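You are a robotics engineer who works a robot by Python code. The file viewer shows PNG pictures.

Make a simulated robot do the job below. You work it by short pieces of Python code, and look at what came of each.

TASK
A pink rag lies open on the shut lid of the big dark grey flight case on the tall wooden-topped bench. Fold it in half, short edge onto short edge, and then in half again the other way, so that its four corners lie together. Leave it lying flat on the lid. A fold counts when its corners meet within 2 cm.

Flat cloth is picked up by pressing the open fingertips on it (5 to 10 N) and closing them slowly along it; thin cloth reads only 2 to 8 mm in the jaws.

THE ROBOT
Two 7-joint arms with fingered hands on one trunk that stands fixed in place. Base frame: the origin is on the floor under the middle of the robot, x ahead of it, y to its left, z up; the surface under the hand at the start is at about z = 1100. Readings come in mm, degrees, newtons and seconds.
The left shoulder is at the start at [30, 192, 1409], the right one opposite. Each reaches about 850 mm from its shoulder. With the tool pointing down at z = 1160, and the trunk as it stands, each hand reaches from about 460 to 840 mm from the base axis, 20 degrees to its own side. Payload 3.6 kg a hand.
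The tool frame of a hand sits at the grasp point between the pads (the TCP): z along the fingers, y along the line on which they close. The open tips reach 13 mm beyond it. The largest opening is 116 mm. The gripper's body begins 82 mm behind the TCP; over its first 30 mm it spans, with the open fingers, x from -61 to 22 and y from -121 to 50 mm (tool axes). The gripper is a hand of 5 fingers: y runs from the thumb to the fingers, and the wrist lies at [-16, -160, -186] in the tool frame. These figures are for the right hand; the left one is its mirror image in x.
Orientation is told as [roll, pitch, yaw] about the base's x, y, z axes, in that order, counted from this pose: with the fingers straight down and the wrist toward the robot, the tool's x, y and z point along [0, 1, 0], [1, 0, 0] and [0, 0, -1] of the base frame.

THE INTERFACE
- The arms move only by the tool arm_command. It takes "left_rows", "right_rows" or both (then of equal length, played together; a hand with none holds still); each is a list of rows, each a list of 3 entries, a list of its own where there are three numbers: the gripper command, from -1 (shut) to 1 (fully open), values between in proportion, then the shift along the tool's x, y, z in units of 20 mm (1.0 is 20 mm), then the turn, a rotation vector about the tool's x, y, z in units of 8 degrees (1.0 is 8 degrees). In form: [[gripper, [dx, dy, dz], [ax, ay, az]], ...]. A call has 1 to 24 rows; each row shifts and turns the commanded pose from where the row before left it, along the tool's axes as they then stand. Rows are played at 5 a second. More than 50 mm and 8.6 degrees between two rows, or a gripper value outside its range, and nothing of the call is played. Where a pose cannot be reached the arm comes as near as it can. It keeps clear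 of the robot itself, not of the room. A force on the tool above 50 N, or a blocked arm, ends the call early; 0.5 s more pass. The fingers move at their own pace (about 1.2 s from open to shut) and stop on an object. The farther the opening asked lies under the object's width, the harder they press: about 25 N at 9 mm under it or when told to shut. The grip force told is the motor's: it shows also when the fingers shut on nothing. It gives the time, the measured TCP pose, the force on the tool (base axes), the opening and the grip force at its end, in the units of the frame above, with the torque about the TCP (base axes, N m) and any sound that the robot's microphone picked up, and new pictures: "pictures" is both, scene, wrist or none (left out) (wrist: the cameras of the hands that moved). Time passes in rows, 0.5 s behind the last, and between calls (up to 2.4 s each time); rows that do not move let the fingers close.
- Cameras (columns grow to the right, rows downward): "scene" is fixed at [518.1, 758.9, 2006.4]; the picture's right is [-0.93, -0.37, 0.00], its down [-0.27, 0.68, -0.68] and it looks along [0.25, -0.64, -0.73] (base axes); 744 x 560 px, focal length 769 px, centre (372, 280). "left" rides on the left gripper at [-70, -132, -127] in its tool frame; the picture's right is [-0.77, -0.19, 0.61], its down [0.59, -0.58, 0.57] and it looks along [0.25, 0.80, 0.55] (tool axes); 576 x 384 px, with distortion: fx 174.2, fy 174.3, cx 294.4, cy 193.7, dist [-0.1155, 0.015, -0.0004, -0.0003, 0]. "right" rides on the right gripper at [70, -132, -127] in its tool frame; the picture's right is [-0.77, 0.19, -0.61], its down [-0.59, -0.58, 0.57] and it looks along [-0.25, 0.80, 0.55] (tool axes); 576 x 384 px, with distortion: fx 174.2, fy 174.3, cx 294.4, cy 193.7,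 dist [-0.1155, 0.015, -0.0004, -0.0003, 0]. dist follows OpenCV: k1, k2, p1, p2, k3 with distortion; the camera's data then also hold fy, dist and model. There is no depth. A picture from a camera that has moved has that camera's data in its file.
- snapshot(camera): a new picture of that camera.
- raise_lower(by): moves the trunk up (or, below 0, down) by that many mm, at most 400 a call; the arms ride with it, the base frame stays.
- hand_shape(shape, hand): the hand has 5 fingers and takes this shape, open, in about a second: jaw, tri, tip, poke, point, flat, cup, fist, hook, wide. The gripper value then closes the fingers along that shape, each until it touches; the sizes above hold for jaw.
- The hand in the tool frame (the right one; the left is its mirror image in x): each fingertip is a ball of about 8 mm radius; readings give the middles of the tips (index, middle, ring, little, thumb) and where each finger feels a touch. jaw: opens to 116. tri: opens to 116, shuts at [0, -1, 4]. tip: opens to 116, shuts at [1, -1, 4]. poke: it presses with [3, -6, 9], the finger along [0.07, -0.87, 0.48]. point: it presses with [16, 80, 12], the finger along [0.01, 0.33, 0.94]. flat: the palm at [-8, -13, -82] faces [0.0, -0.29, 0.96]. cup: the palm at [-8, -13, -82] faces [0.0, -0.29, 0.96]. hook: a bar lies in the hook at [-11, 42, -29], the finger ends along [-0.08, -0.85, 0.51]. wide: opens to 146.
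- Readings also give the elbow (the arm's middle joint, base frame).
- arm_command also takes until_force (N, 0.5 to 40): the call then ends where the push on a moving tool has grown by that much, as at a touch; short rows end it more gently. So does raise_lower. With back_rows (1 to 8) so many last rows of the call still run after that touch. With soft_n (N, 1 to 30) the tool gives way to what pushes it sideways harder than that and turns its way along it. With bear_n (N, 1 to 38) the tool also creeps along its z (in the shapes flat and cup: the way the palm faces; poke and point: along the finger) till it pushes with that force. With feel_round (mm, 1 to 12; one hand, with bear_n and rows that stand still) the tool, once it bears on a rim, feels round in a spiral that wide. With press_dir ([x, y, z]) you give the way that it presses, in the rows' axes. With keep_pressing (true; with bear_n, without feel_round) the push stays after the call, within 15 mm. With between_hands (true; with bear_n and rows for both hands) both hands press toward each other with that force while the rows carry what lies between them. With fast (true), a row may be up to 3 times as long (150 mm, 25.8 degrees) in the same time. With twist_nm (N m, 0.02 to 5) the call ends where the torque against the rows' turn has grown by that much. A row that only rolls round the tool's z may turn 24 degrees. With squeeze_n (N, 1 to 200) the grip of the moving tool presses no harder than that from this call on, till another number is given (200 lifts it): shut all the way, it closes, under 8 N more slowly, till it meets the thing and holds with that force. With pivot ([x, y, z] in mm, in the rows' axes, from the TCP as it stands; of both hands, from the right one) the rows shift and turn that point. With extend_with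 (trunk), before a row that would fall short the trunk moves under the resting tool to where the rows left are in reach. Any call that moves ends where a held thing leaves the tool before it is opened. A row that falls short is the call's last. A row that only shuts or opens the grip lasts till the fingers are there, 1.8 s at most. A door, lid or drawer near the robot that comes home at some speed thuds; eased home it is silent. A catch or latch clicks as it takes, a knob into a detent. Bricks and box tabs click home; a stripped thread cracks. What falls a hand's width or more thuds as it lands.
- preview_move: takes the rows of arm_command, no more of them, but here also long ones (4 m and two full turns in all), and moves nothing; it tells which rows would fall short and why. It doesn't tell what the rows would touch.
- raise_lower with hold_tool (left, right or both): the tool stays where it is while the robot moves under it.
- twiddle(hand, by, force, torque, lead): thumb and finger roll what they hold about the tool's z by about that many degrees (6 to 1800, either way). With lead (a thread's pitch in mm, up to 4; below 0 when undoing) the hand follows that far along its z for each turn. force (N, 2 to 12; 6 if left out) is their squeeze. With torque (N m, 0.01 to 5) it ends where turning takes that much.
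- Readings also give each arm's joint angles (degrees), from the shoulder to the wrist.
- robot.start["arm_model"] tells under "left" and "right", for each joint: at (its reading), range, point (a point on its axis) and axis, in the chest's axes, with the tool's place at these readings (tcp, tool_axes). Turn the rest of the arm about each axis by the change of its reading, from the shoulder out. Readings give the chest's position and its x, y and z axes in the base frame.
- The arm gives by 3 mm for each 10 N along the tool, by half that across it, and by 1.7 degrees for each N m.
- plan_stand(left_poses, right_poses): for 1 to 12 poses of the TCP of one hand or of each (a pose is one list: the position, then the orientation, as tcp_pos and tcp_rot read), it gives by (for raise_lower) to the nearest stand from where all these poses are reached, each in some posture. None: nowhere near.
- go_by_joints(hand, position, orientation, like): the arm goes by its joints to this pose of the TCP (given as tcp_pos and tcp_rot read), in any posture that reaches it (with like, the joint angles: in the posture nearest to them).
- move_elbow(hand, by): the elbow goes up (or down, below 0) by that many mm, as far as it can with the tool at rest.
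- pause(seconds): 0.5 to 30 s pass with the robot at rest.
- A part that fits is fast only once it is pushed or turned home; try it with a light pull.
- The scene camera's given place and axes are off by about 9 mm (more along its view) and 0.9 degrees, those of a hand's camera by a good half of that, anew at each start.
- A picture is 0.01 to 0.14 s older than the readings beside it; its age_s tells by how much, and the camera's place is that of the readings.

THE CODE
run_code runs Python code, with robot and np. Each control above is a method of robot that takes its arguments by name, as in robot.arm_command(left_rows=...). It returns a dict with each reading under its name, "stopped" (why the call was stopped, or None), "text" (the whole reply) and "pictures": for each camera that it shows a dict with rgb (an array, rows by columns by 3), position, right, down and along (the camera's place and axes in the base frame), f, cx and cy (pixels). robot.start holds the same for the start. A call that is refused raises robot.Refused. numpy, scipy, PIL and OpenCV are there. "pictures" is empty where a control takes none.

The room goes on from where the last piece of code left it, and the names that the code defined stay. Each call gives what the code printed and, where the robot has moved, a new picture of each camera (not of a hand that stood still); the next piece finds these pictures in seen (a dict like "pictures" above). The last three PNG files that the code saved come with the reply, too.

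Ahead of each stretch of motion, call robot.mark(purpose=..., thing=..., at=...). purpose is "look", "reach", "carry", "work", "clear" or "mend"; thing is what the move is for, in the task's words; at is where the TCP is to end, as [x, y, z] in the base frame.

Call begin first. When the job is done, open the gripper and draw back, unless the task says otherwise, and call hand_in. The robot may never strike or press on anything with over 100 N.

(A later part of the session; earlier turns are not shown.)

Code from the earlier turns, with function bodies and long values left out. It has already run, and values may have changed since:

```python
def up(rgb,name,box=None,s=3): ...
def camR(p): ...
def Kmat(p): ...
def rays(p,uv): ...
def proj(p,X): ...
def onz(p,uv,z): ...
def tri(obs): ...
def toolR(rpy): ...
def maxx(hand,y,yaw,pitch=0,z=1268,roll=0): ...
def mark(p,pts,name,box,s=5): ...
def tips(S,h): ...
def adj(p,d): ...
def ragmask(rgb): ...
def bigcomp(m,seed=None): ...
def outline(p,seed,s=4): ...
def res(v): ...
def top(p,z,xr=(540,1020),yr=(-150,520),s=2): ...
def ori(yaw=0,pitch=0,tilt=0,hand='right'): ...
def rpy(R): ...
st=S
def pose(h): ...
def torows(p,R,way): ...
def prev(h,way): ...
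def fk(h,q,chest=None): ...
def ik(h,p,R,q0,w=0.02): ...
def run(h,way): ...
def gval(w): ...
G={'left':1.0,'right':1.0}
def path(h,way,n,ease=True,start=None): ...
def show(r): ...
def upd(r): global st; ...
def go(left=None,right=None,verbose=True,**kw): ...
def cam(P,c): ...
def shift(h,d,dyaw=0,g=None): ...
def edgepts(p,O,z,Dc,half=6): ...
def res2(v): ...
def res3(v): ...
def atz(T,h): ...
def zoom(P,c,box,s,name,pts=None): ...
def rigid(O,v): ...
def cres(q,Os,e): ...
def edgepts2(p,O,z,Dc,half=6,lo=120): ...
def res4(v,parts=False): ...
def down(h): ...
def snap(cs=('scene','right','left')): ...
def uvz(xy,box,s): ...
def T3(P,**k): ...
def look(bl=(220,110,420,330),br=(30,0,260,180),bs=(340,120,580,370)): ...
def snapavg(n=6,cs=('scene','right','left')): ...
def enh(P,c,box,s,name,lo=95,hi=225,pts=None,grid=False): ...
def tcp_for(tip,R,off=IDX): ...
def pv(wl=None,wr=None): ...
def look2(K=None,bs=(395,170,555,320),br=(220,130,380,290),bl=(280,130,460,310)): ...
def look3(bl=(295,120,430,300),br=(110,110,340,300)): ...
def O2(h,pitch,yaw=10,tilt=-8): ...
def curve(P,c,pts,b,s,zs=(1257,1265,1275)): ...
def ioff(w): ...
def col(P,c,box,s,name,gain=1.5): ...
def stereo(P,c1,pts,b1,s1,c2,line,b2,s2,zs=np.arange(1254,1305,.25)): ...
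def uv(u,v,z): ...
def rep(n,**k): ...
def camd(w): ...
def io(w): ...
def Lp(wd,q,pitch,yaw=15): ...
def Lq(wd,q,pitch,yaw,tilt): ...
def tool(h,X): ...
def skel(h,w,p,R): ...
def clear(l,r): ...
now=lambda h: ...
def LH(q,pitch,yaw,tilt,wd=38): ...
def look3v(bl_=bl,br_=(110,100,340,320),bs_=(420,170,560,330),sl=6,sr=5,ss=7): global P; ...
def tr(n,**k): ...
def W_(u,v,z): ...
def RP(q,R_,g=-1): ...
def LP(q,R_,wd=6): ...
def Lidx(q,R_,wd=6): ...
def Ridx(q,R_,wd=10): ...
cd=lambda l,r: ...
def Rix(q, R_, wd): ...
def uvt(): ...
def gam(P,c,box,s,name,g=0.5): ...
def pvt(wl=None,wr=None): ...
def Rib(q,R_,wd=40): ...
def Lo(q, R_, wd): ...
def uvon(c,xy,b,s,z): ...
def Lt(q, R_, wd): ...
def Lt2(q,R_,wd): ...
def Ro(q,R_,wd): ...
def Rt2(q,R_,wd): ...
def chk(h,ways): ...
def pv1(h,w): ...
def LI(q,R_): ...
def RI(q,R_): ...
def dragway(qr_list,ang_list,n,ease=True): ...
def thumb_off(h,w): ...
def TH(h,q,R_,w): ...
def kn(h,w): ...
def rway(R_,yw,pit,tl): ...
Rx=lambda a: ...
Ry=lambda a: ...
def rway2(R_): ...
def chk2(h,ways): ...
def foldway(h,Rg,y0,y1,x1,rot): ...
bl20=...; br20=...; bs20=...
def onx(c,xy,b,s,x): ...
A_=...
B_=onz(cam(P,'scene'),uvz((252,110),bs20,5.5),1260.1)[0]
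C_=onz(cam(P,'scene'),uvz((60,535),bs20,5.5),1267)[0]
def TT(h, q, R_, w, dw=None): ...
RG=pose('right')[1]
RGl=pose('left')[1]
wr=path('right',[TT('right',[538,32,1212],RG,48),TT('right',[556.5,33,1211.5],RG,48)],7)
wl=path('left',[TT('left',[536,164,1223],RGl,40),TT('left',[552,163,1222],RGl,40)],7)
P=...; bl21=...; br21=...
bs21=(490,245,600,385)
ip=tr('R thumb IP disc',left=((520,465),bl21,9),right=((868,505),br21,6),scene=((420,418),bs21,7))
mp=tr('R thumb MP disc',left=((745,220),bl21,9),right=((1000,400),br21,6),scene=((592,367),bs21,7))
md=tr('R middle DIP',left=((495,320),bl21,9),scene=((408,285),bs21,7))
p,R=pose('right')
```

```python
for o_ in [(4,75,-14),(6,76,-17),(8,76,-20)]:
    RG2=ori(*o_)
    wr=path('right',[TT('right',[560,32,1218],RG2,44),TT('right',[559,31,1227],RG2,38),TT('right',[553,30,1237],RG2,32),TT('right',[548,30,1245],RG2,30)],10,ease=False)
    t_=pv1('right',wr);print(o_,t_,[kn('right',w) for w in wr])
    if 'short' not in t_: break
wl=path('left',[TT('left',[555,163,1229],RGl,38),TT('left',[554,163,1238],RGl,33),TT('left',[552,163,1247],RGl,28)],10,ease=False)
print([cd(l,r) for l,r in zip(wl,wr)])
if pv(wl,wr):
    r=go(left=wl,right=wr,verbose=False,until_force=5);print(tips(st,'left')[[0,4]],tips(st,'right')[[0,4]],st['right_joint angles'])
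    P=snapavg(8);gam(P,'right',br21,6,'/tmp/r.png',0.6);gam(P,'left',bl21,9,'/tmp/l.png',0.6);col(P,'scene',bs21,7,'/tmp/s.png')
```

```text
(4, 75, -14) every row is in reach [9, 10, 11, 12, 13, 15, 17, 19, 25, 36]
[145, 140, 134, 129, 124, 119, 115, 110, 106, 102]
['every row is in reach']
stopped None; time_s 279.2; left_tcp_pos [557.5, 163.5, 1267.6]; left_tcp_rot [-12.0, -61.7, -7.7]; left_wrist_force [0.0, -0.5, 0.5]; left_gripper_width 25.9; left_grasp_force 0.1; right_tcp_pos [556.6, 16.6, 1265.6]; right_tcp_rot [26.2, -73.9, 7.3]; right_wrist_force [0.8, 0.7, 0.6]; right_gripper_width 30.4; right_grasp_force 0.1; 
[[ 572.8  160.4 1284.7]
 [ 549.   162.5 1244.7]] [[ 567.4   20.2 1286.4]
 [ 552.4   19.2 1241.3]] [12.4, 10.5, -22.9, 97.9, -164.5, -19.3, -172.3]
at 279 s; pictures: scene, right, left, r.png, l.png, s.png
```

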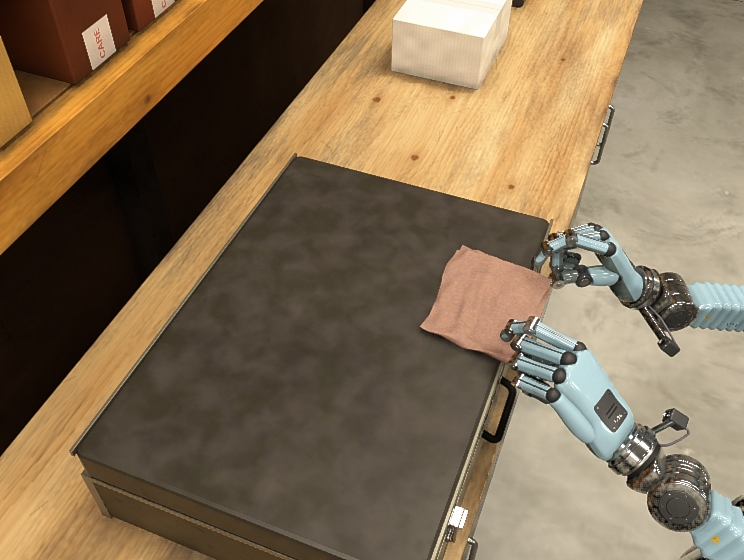

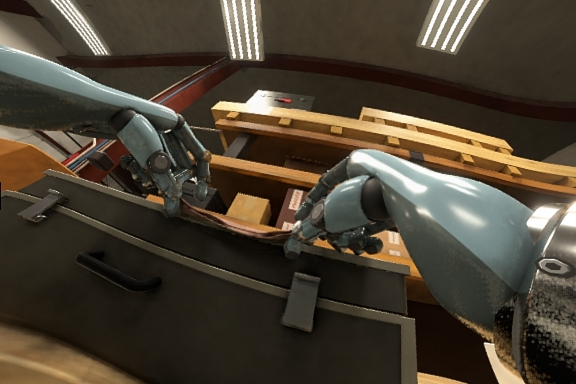

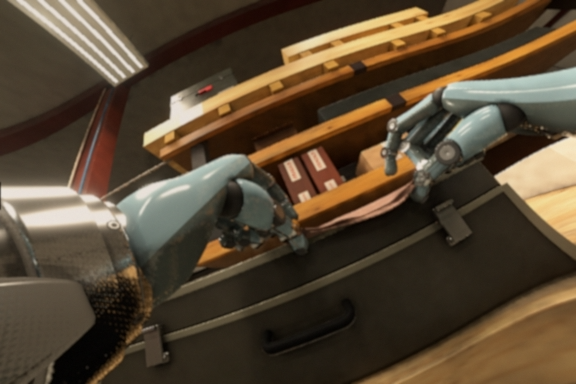

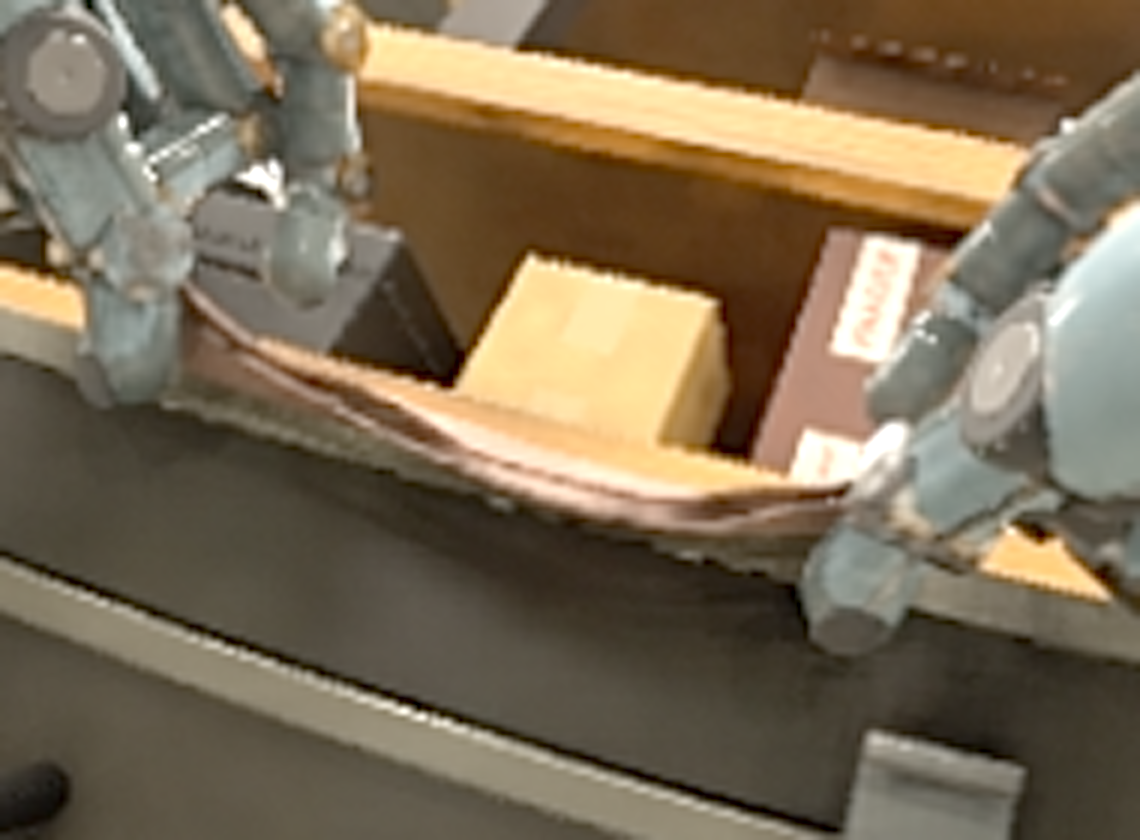

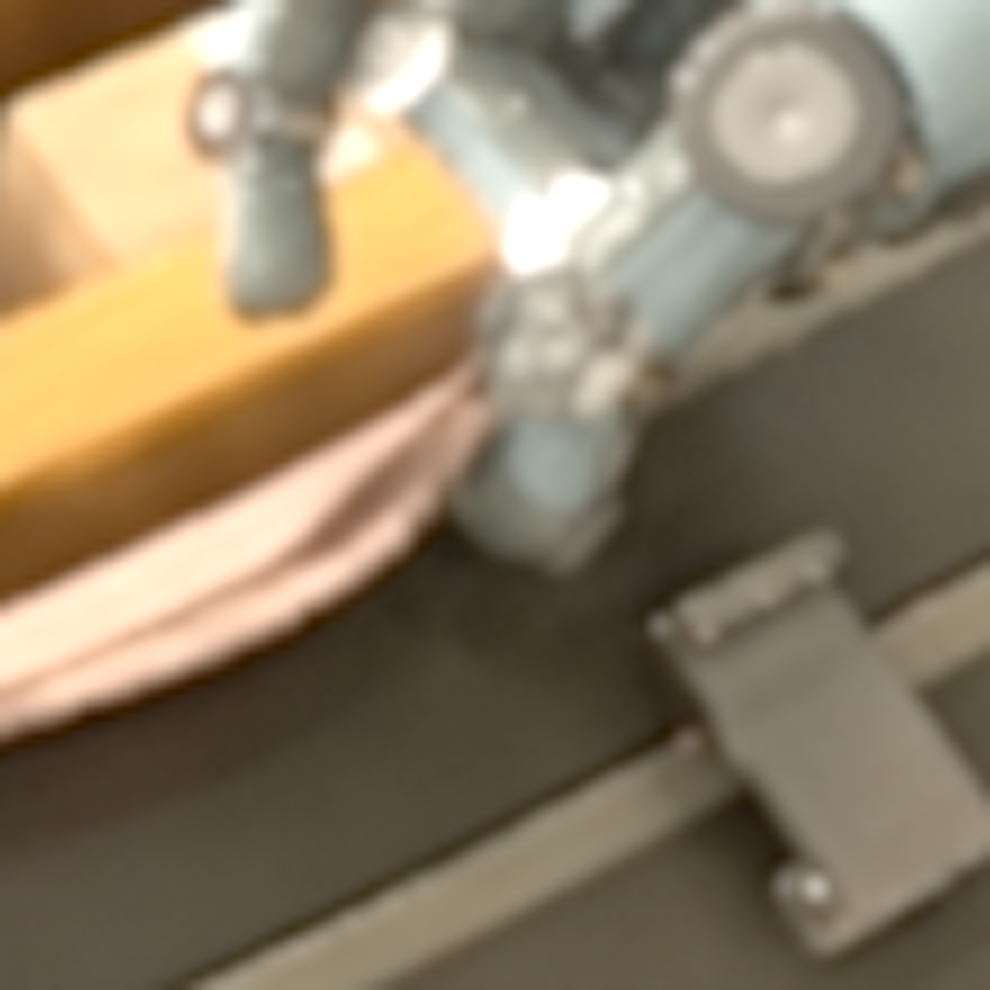

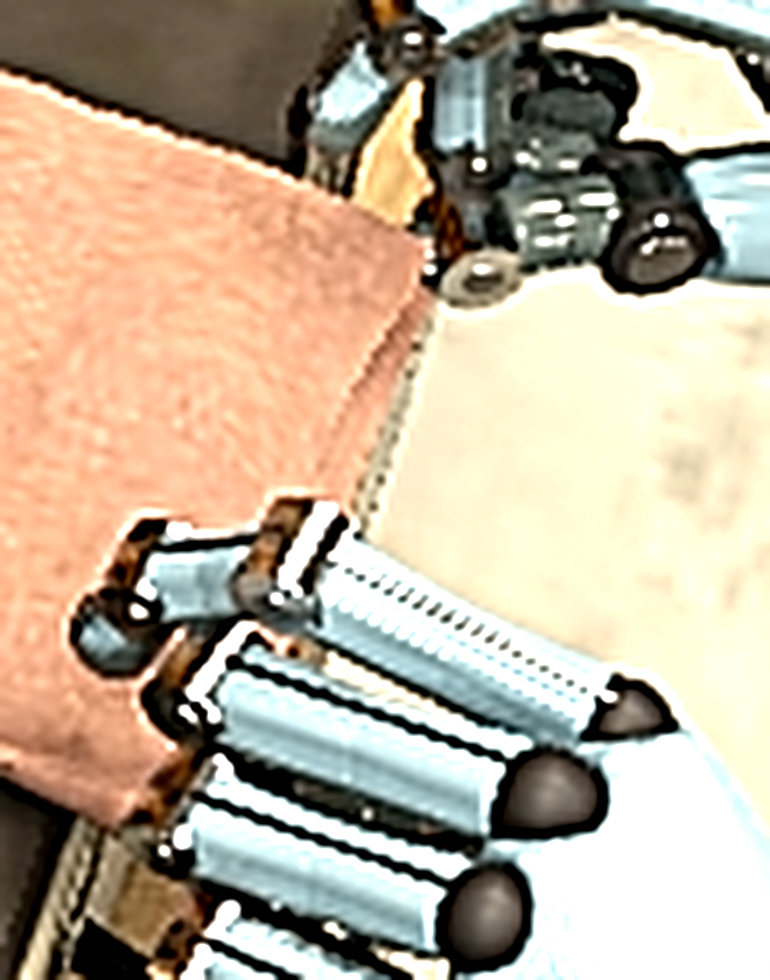

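```python
print(r['text'])
print(pv1('right',[now('right')]))
print(robot.preview_move(right_rows=[[G['right'],[0,0,0],[0,0,0]]])['text'])
for z in (1254,1258,1262): print(z,[onz(cam(P,'scene'),uvz(xy,bs21,7),z)[0][:2].round(1).tolist() for xy in [(428,238),(415,290),(370,360),(320,450),(432,300),(400,370),(365,460),(330,197),(200,140)]])
col(P,'scene',(520,255,580,320),16,'/tmp/s.png',1.3)
```

```text
time_s: 279.2
left_tcp_pos: [557.5, 163.5, 1267.6]
left_tcp_rot: [-12.0, -61.7, -7.7]
left_wrist_force: [0.0, -0.5, 0.5]
left_moment: [-0.02, -0.01, 0.02]
left_gripper_width: 25.9
left_grasp_force: 0.1
left_shape: tip
left_fingertips: [[0.2, 22.4, 5.7], [9.6, -20.1, -40.5], [26.6, -27.1, -50.8], [37.4, -29.7, -60.1], [-1.3, -24.1, 3.9]]
left_joint angles: [3.1, 24.8, -6.3, 114.8, -3.5, -2.4, 36.2]
left_elbow: [64.7, 321.1, 1129.6]
right_tcp_pos: [556.6, 16.6, 1265.6]
right_tcp_rot: [26.2, -73.9, 7.3]
right_wrist_force: [0.8, 0.7, 0.6]
right_moment: [0.05, 0.01, -0.02]
right_gripper_width: 30.4
right_grasp_force: 0.1
right_shape: tip
right_fingertips: [[-0.2, 23.1, 5.4], [-10.2, -20.2, -41.5], [-26.9, -26.4, -51.1], [-37.0, -29.3, -60.1], [1.4, -24.4, 4.1]]
right_joint angles: [12.4, 10.5, -22.9, 97.9, -164.5, -19.3, -172.3]
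right_elbow: [115.0, -233.5, 1113.9]
left joints allow a turn about the tool's z of: [310.0, -30.0]
right joints allow a turn about the tool's z of: [10.0, 0.0]
trunk travel left (down, up): [-603.0, 160.0]
chest position: [2.4, 0.9, 1410.0]
chest axes: [[1.0, 0.0, -0.0074], [0.0, 1.0, -0.0002], [0.0074, 0.0002, 1.0]]
every row is in reach
every row is in reach
right fingertips at the last pose, as now bent (base frame): [[566.0, 20.0, 1285.0], [522.0, -16.0, 1254.0], [522.0, -34.0, 1249.0], [520.0, -48.0, 1247.0], [552.0, 19.0, 1240.0]]
1254 [[544.8, 13.5], [544.0, 28.2], [548.0, 49.6], [551.5, 75.8], [540.4, 29.5], [542.0, 50.0], [543.0, 75.0], [565.3, 9.8], [593.2, 4.1]]
1258 [[544.6, 17.4], [543.9, 32.1], [547.8, 53.4], [551.3, 79.4], [540.2, 33.4], [541.9, 53.7], [542.9, 78.7], [565.0, 13.8], [592.8, 8.1]]
1262 [[544.4, 21.4], [543.7, 36.0], [547.6, 57.2], [551.1, 83.1], [540.1, 37.3], [541.7, 57.5], [542.7, 82.4], [564.8, 17.8], [592.3, 12.1]]
at 279 s; pictures: scene, s.png
```

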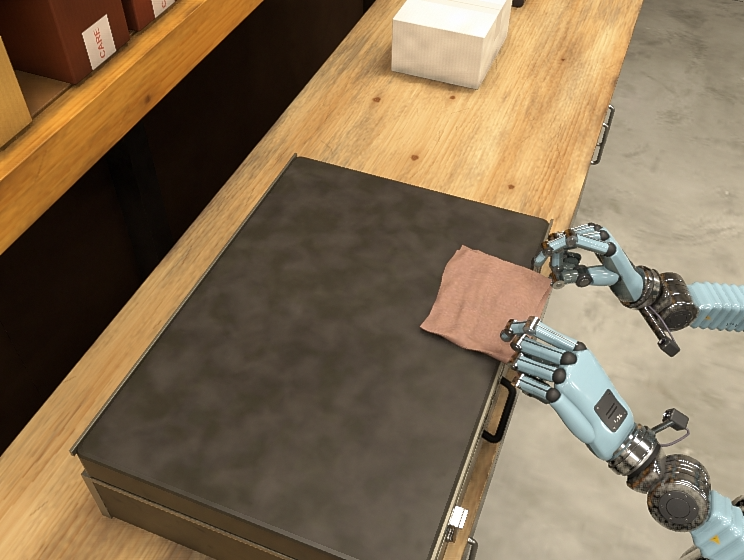

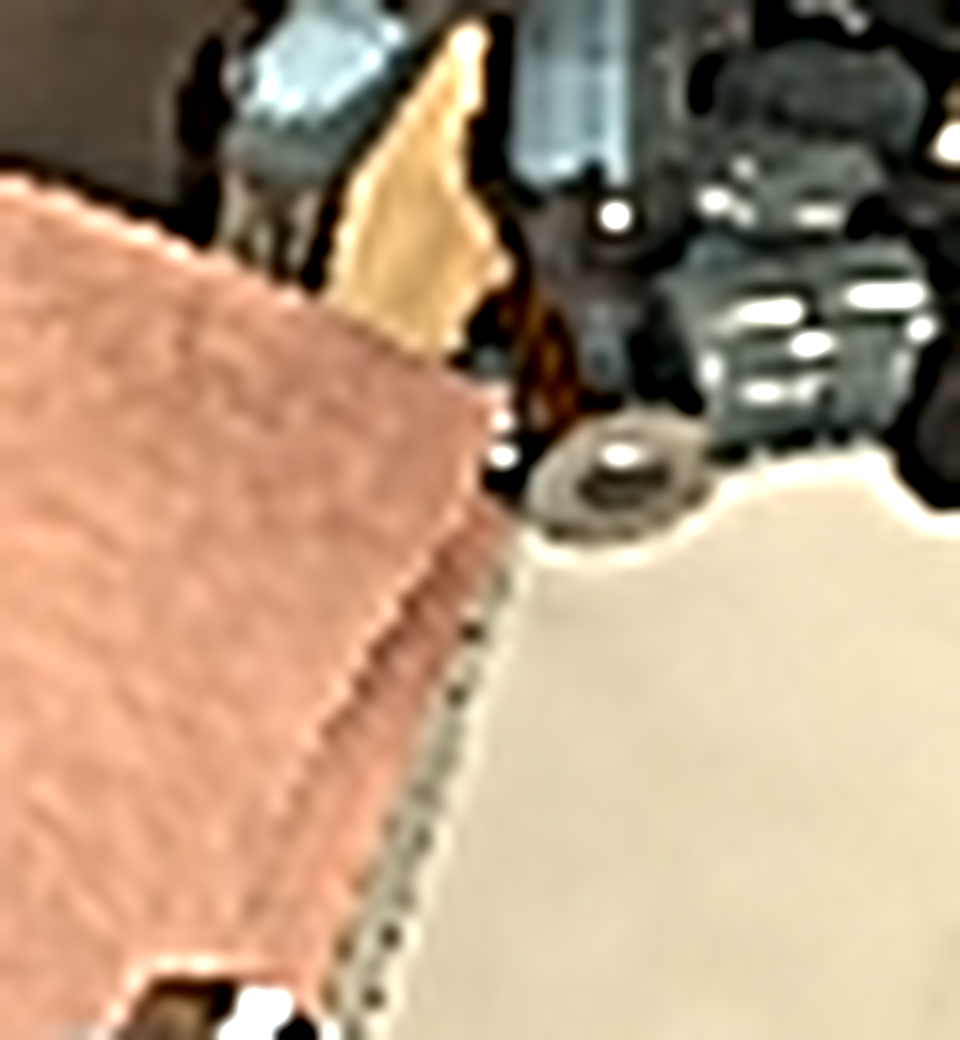

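```python
RG=ori(11,74,-30)
wr=path('right',[TT('right',[554,27,1239],ori(9,74,-28),30),TT('right',[556.5,35,1241],RG,28),TT('right',[556.5,36,1247],RG,26)],8,ease=False)
wl=path('left',[TT('left',[554,163,1245],RGl,26),TT('left',[556,163,1248],RGl,25)],8,ease=False)
print([kn('right',w) for w in wr]);print(chk2('right',wr).round())
if pv(wl,wr):
    r=go(left=wl,right=wr,verbose=False,until_force=5);print(tips(st,'left')[[0,4]],tips(st,'right')[[0,4]],st['right_joint angles'])
    P=snapavg(8);gam(P,'right',br21,6,'/tmp/r.png',0.6);gam(P,'left',bl21,9,'/tmp/l.png',0.6);col(P,'scene',(500,255,590,375),9,'/tmp/s.png',1.3)
```

```text
[19, 18, 17, 15, 14, 12, 11, 12]
[[  13.   11.  -23.   97. -164.  -19. -172.    0.]
 [  14.   12.  -24.   97. -164.  -20. -171.    0.]
 [  15.   13.  -25.   96. -163.  -21. -170.    0.]
 [  15.   13.  -25.   95. -163.  -21. -169.    0.]
 [  16.   14.  -26.   95. -163.  -22. -168.    0.]
 [  17.   15.  -26.   94. -162.  -22. -167.    0.]
 [  18.   15.  -27.   94. -162.  -23. -166.    0.]
 [  18.   15.  -27.   94. -162.  -22. -166.    0.]]
['every row is in reach']
stopped None; time_s 281.9; left_tcp_pos [566.8, 163.6, 1271.8]; left_tcp_rot [-12.0, -61.7, -7.9]; left_wrist_force [0.6, 0.0, 0.9]; left_gripper_width 25.2; left_grasp_force 0.1; right_tcp_pos [559.3, 32.6, 1266.7]; right_tcp_rot [30.7, -74.2, 10.2]; right_wrist_force [0.4, -0.9, 0.4]; right_gripper_width 25.5; right_grasp_force 0.0; 
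[[ 580.2  160.1 1287. ]
 [ 560.1  162.4 1250.5]] [[ 569.    36.5 1285.4]
 [ 555.7   34.5 1244. ]] [17.4, 15.2, -27.0, 93.7, -162.3, -23.2, -165.8]
at 282 s; pictures: scene, right, left, r.png, l.png, s.png
```

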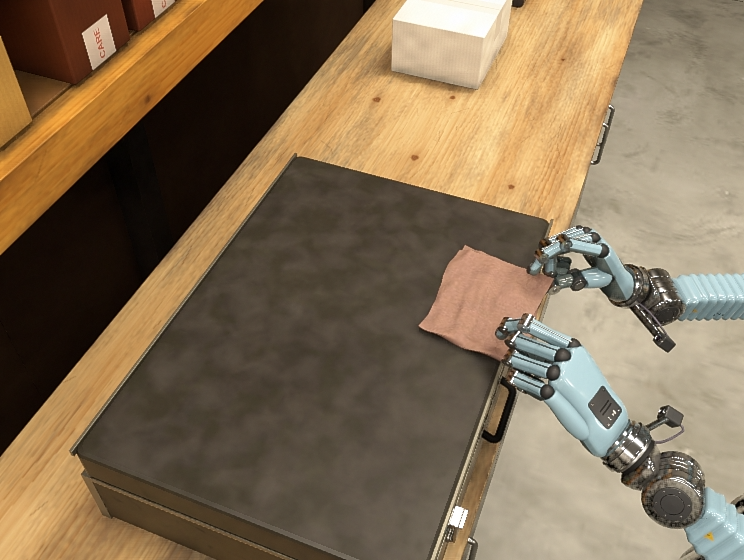

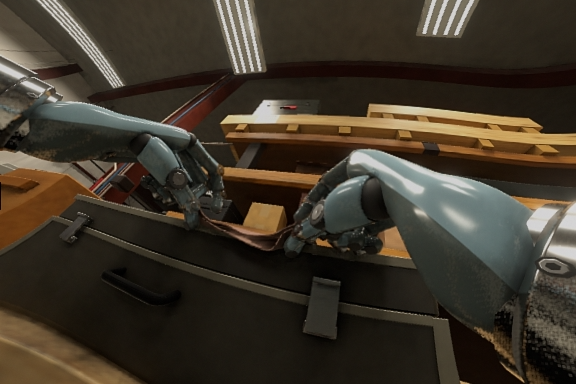

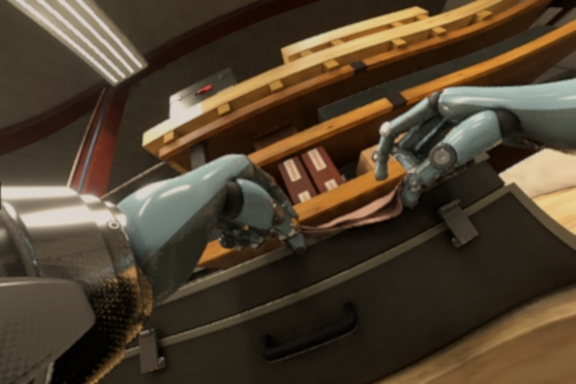

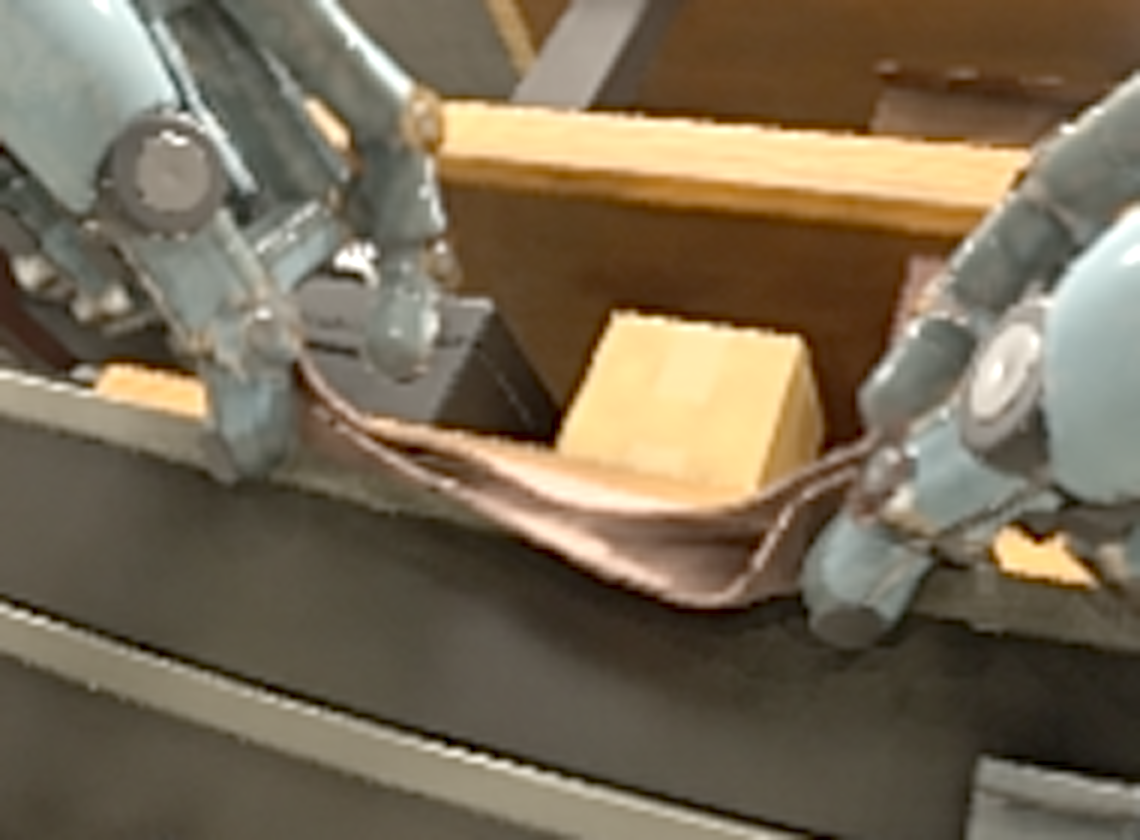

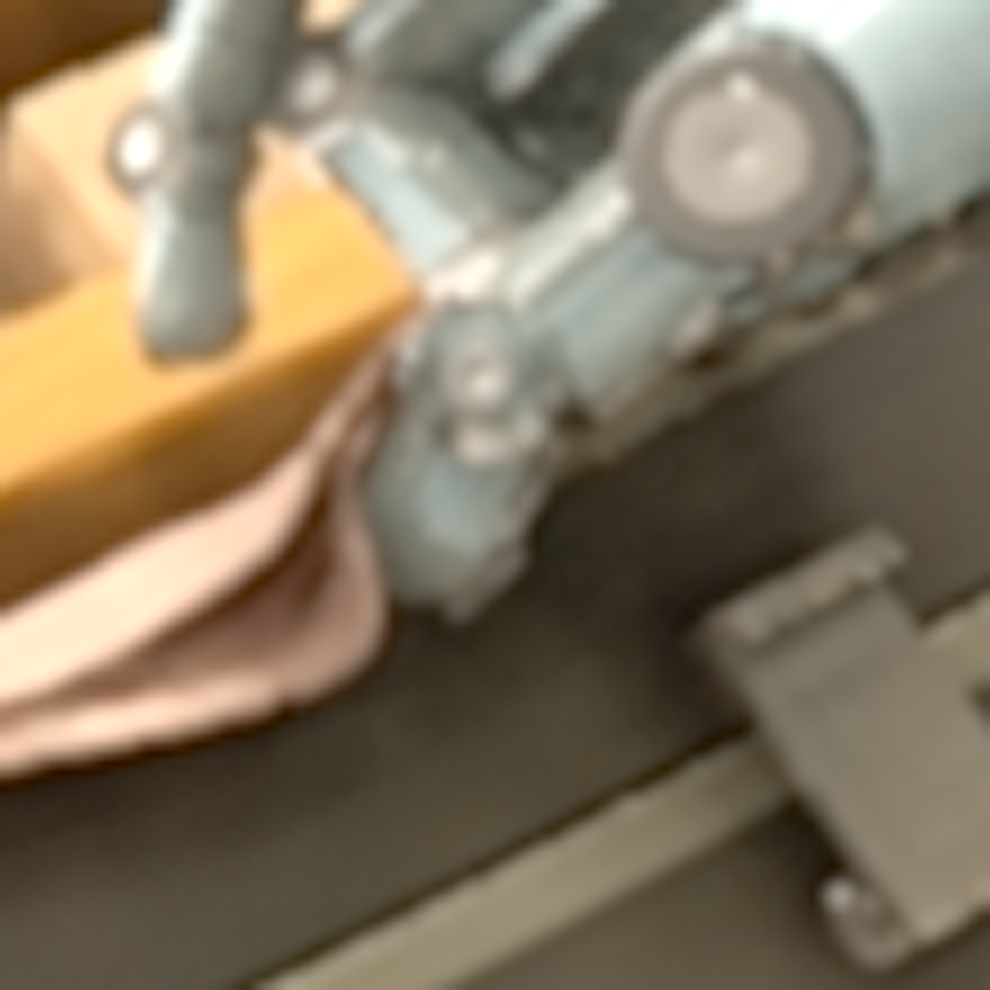

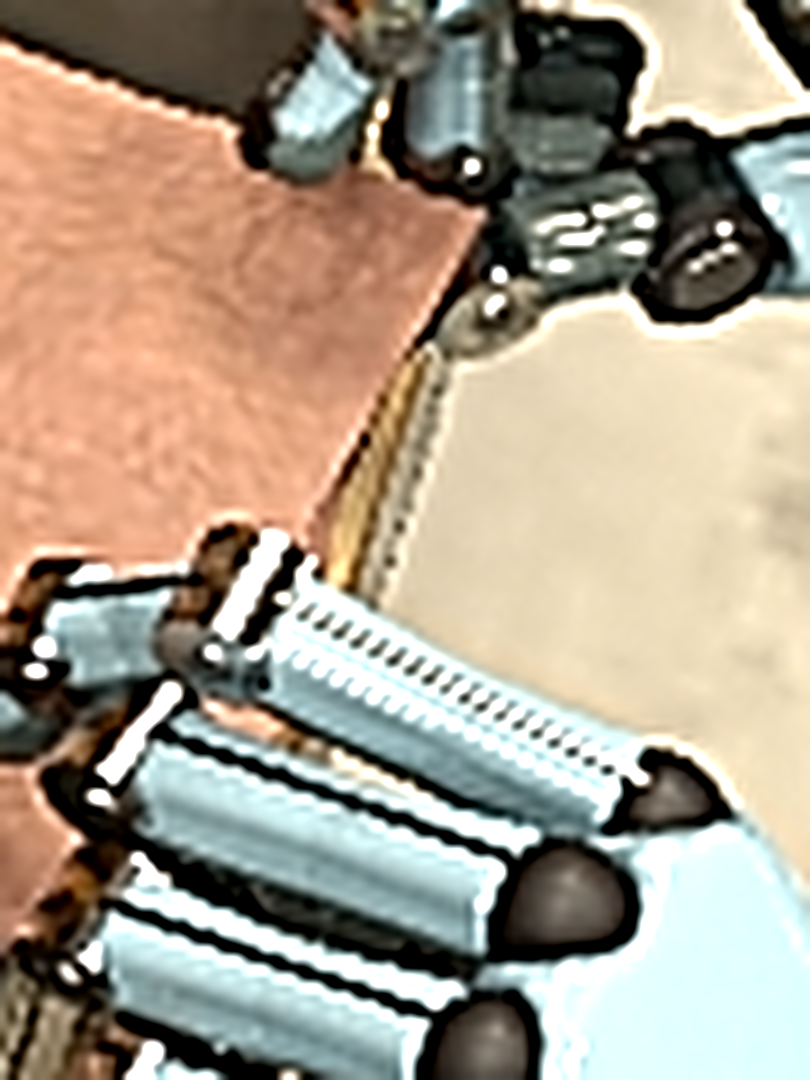

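```python
P=snapavg(16)
bl22=(375,160,435,230);br22=(250,205,320,265);bs22=(525,260,575,320)
gam(P,'left',bl22,15,'/tmp/l.png',0.6);gam(P,'right',br22,16,'/tmp/r.png',0.6);gam(P,'scene',bs22,17,'/tmp/s.png',0.8)
for c in ('left','right'): print(cam(P,c)['position'])
for z in (1258,1262,1266): print(z,onz(cam(P,'scene'),uvz((487,210),(500,255,590,375),9),z))
```

```text
[ 370.5  144.6 1218.5]
[ 396.4    1.5 1184.1]
1258 [[ 541.1   14.7 1258. ]]
1262 [[ 540.9   18.6 1262. ]]
1266 [[ 540.8   22.6 1266. ]]
at 282 s; pictures: l.png, r.png, s.png
```

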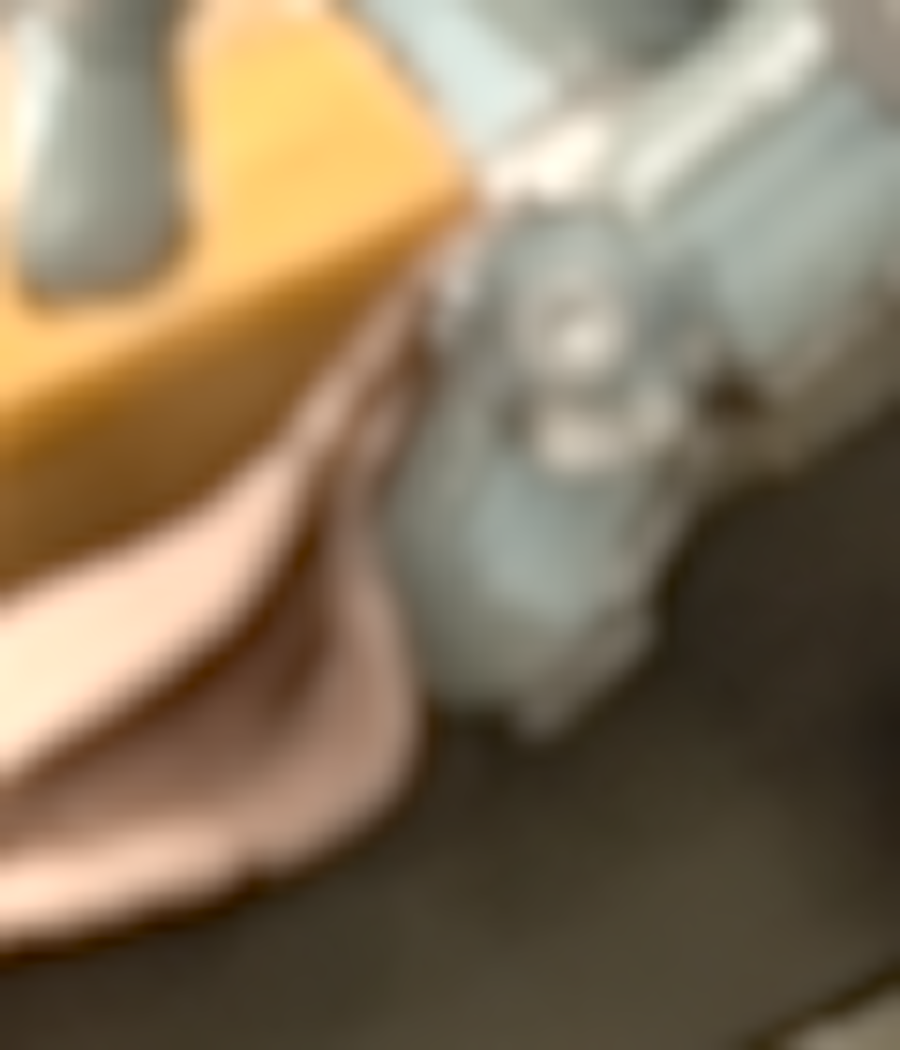

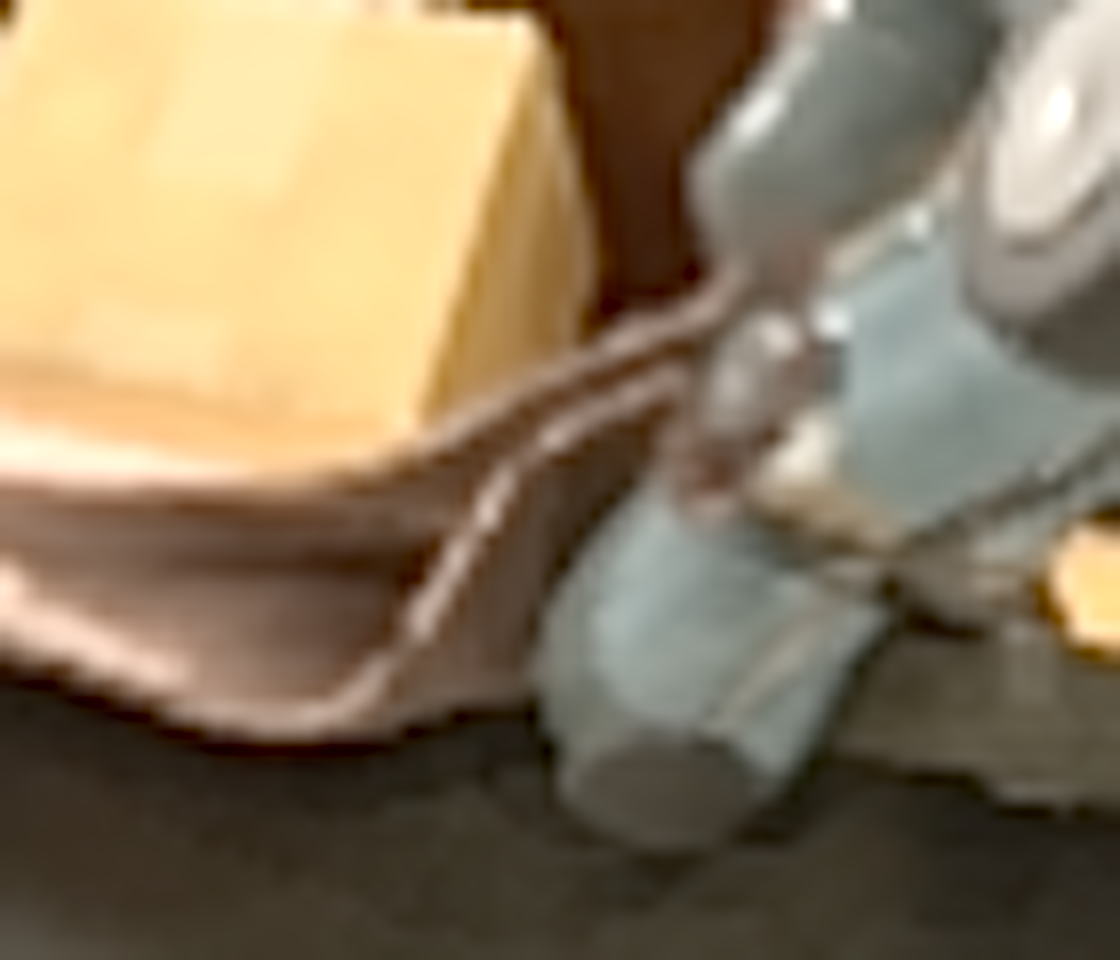

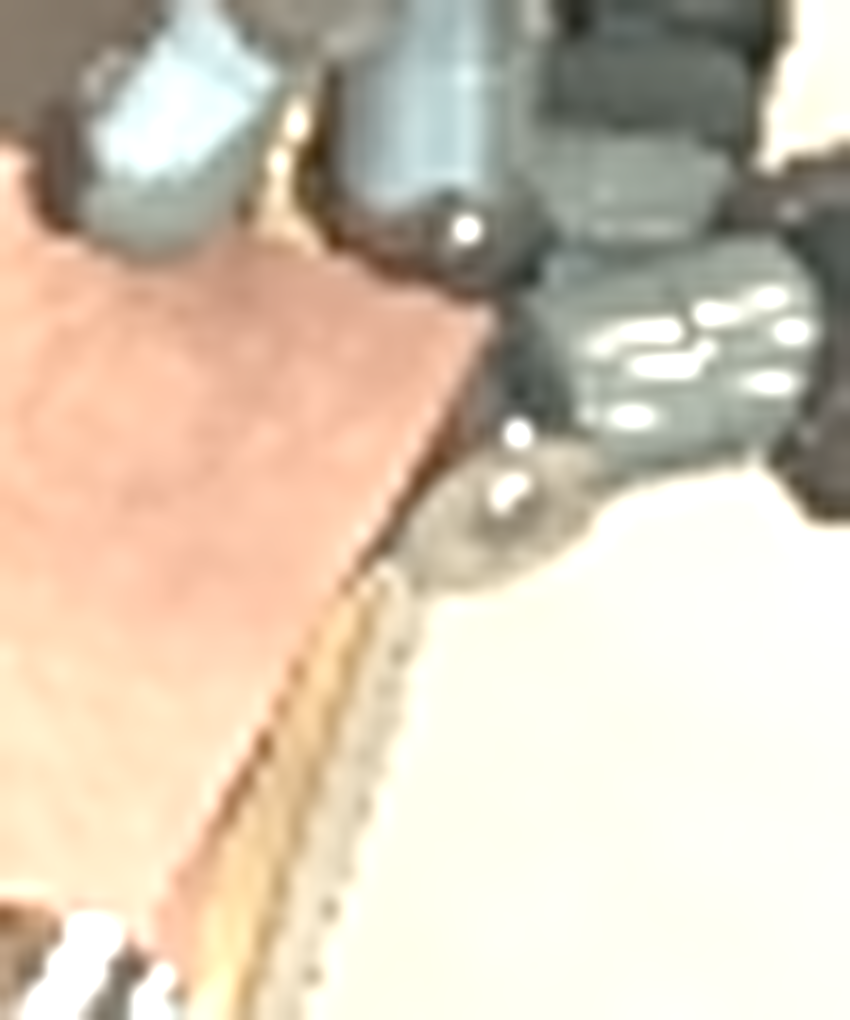

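```python
zs2=np.arange(1222,1275,.2)
E=stereo(P,'right',[(230,735),(340,720),(385,675),(420,620),(460,550),(500,490),(560,430),(680,375)],br22,16,'left',[(0,930),(250,870),(380,800),(410,700),(380,590),(345,500),(365,430),(410,370),(430,340)],bl22,15,zs=zs2)
print('inner');E2=stereo(P,'right',[(300,490),(420,455),(540,385),(640,325),(740,275)],br22,16,'left',[(0,780),(130,690),(240,600),(290,500),(330,410),(400,300),(470,220)],bl22,15,zs=zs2)
print('outer on x-planes',[onx('right',xy,br21,6,545) for xy in [(300,370),(360,435),(440,485),(540,540),(620,580),(700,605)]])
print('inner on x-planes',[onx('right',xy,br21,6,548) for xy in [(300,355),(360,425),(450,460),(540,500),(640,520),(720,515)]])
```

```text
(230, 735) [ 553.4   59.3 1233.8] 0.07
(340, 720) [ 551.5   52.4 1235.4] 0.07
(385, 675) [ 549.8   50.  1238. ] 0.04
(420, 620) [ 549.    48.7 1241.4] 0.15
(460, 550) [ 548.1   47.3 1245.8] 0.06
(500, 490) [ 548.6   46.2 1250.2] 0.17
(560, 430) [ 548.3   43.5 1254.6] 0.04
(680, 375) [ 546.4   36.7 1258.6] 0.1
inner
(300, 490) [ 551.6   59.4 1249.2] 0.1
(420, 455) [ 550.1   52.1 1252.2] 0.05
(540, 385) [ 547.6   45.3 1257. ] 0.15
(640, 325) [ 545.    39.6 1260.8] 0.05
(740, 275) [ 542.    33.7 1263.6] 0.07
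outer on x-planes [array([ 545. ,  145.3, 1258.8]), array([ 545. ,  125.1, 1248.3]), array([ 545. ,  105.1, 1242.3]), array([ 545. ,   83.4, 1236.6]), array([ 545. ,   67.9, 1232.9]), array([ 545. ,   54.2, 1231.7])]
inner on x-planes [array([ 548. ,  150.3, 1263.5]), array([ 548. ,  128.8, 1251.6]), array([ 548. ,  107.7, 1248.3]), array([ 548. ,   88. , 1244.4]), array([ 548. ,   69.6, 1244.3]), array([ 548. ,   56.8, 1247.7])]
at 282 s; pictures: none, as the robot has not moved
```

```python
def closeway(h,q,R_,ws):
    t0=np.array(st[h+'_fingertips'][4],float);w0=st[h+'_gripper_width'];t1=np.array([1.1 if h=='right' else -1.1,-10.2,2.8]);q0=tips(st,h)[4];o=[]
    for w in ws:
        s=np.clip((w0-w)/(w0-8.2),0,1);o.append((gval(w),q0+(np.array(q)-q0)*s-R_@(t0+(t1-t0)*s),R_))
    return o
ws=[21,17,13,10,7,5,4,4,4]
wr=closeway('right',[556,34.5,1247],pose('right')[1],ws);wl=closeway('left',[559,162.5,1252.5],pose('left')[1],ws)
print([kn('right',w) for w in wr],[kn('left',w) for w in wl])
if pv(wl,wr):
    robot.mark(purpose='reach',thing='pinch the near corners of the pink rag',at=wr[-1][1].round().tolist())
    r=go(left=wl,right=wr,verbose=False,squeeze_n=4);print(tips(st,'left')[[0,4]],tips(st,'right')[[0,4]])
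    print([l for l in r['text'].split('\n') if 'touch' in l or 'feel' in l])
    P=snapavg(8);gam(P,'right',br21,6,'/tmp/r.png',0.6);gam(P,'left',(280,150,450,270),6.5,'/tmp/l.png',0.6);col(P,'scene',(500,255,590,375),9,'/tmp/s.png',1.3)
```

```text
[12, 13, 13, 14, 14, 14, 14, 14, 14] [24, 24, 23, 23, 23, 23, 23, 23, 23]
['every row is in reach']
stopped None; time_s 285.8; left_tcp_pos [560.7, 163.4, 1263.3]; left_tcp_rot [-12.0, -61.7, -7.9]; left_wrist_force [0.9, 0.2, -0.4]; left_gripper_width 5.9; left_grasp_force 4.0; right_tcp_pos [558.0, 32.0, 1258.5]; right_tcp_rot [30.7, -74.2, 10.2]; right_wrist_force [-0.5, -0.4, -0.1]; right_gripper_width 8.3; right_grasp_force 4.3; 
[[ 567.2  160.6 1268.2]
 [ 556.9  160.9 1253. ]] [[ 562.7   35.6 1267.4]
 [ 555.8   35.6 1247. ]]
[]
at 286 s; pictures: scene, right, left, r.png, l.png, s.png
```

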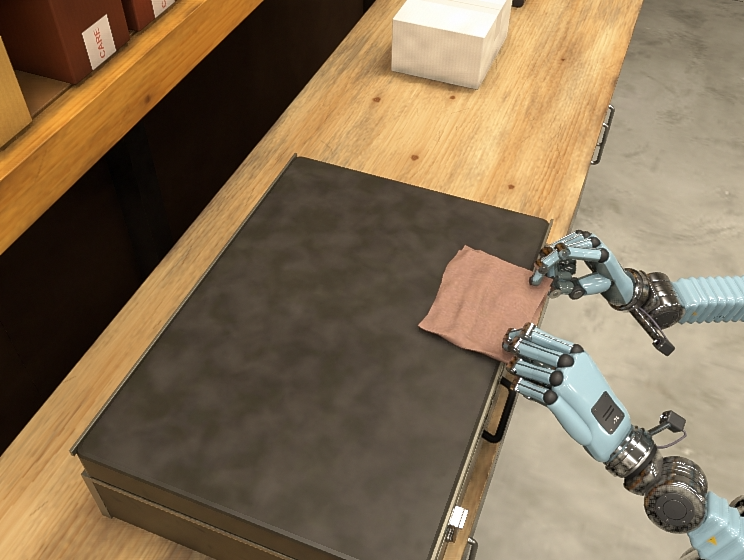

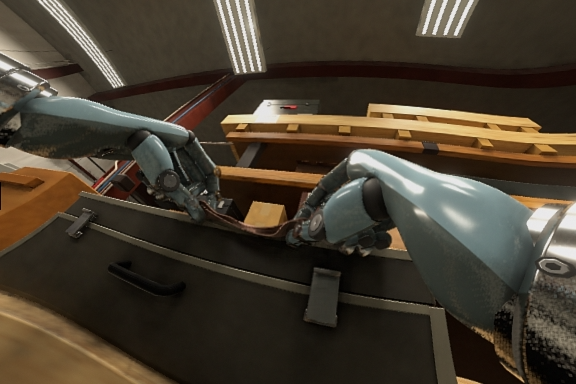

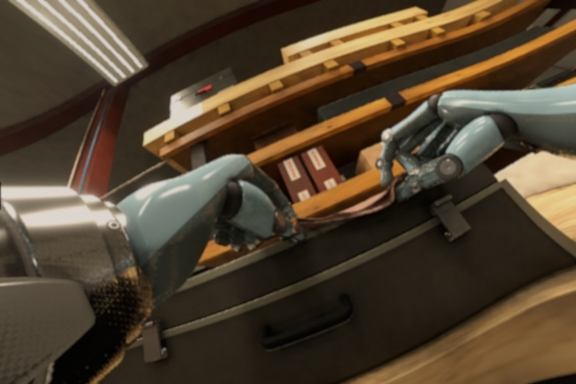

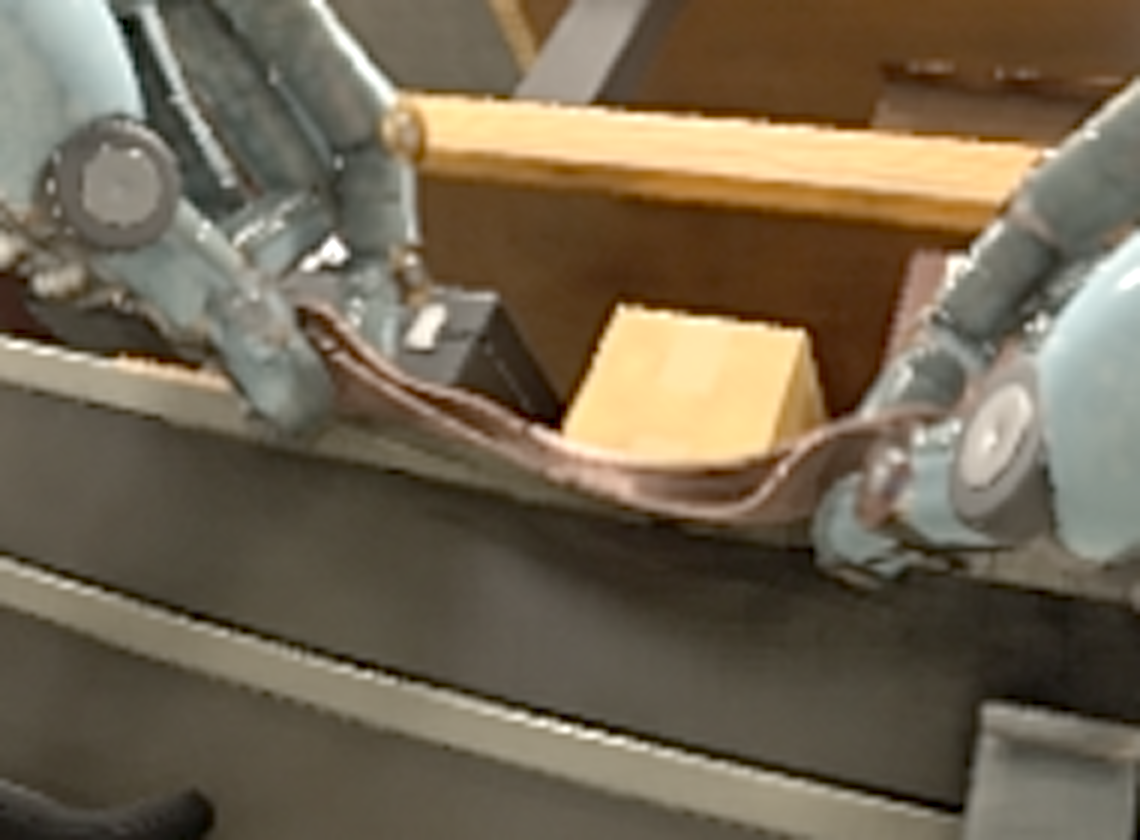

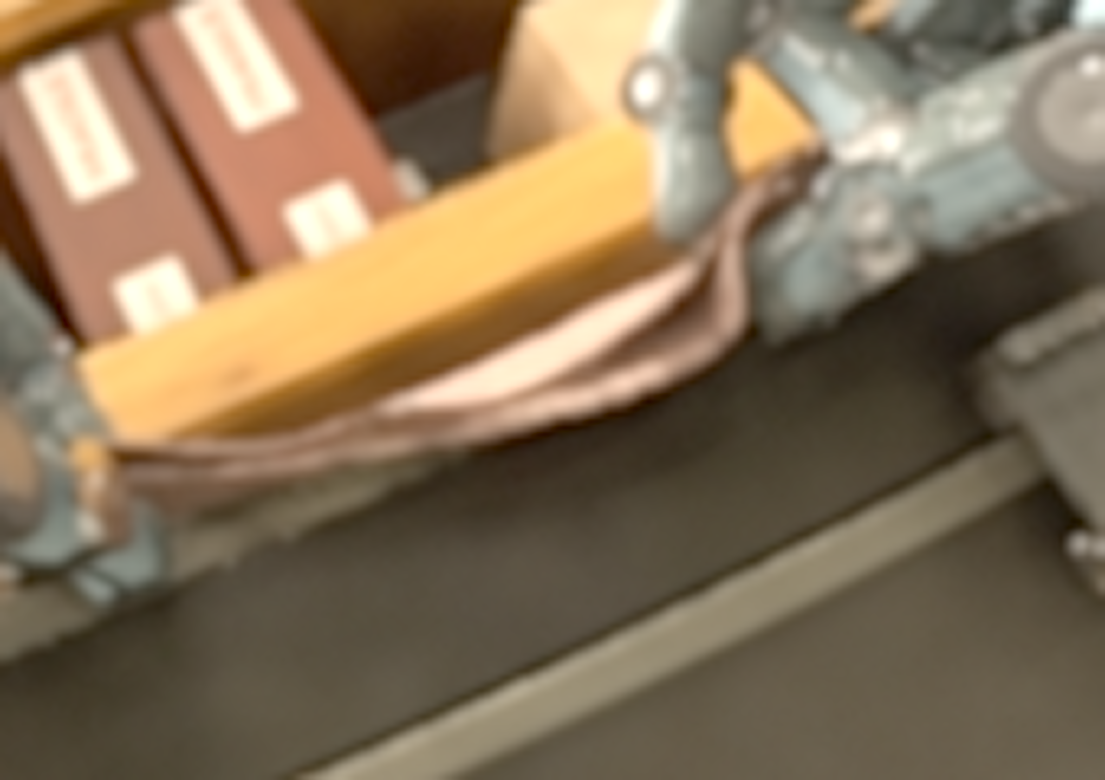

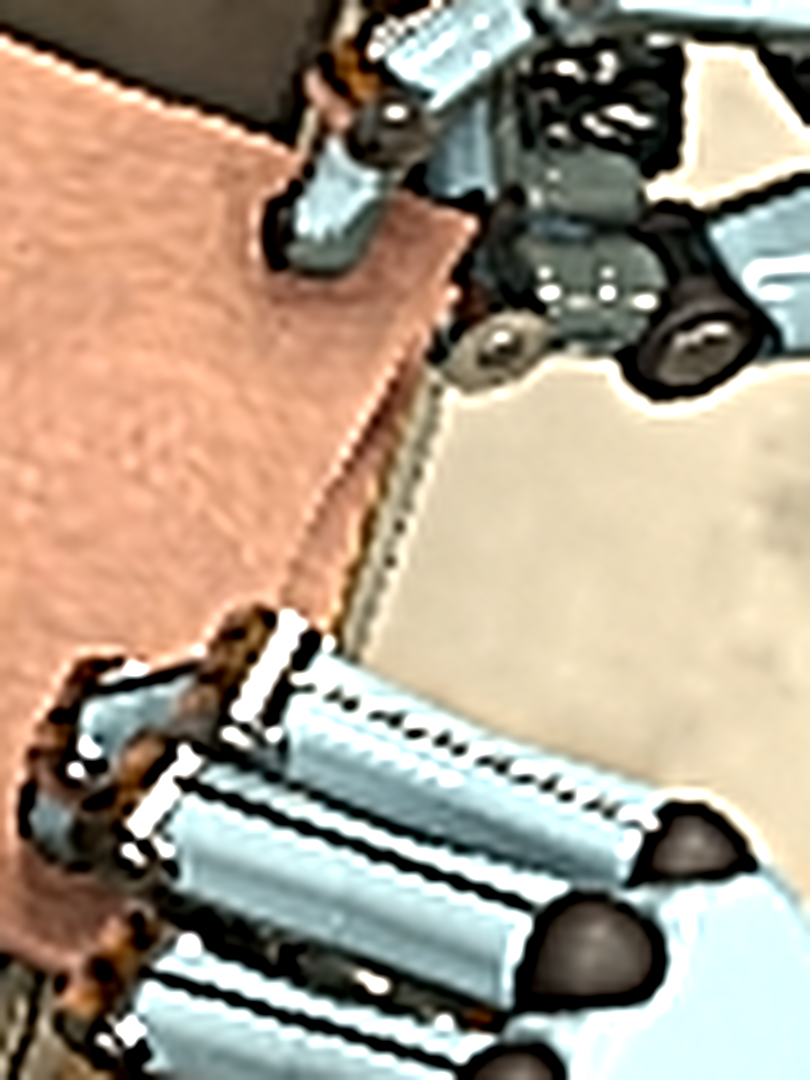

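```python
P=snapavg(16)
bl22=(372,155,432,220);br22=(255,200,325,255);bs22=(525,260,575,320)
gam(P,'left',bl22,16,'/tmp/l.png',0.6);gam(P,'right',br22,16,'/tmp/r.png',0.6);gam(P,'scene',bs22,17,'/tmp/s.png',0.8)
```

```text
at 286 s; pictures: l.png, r.png, s.png
```

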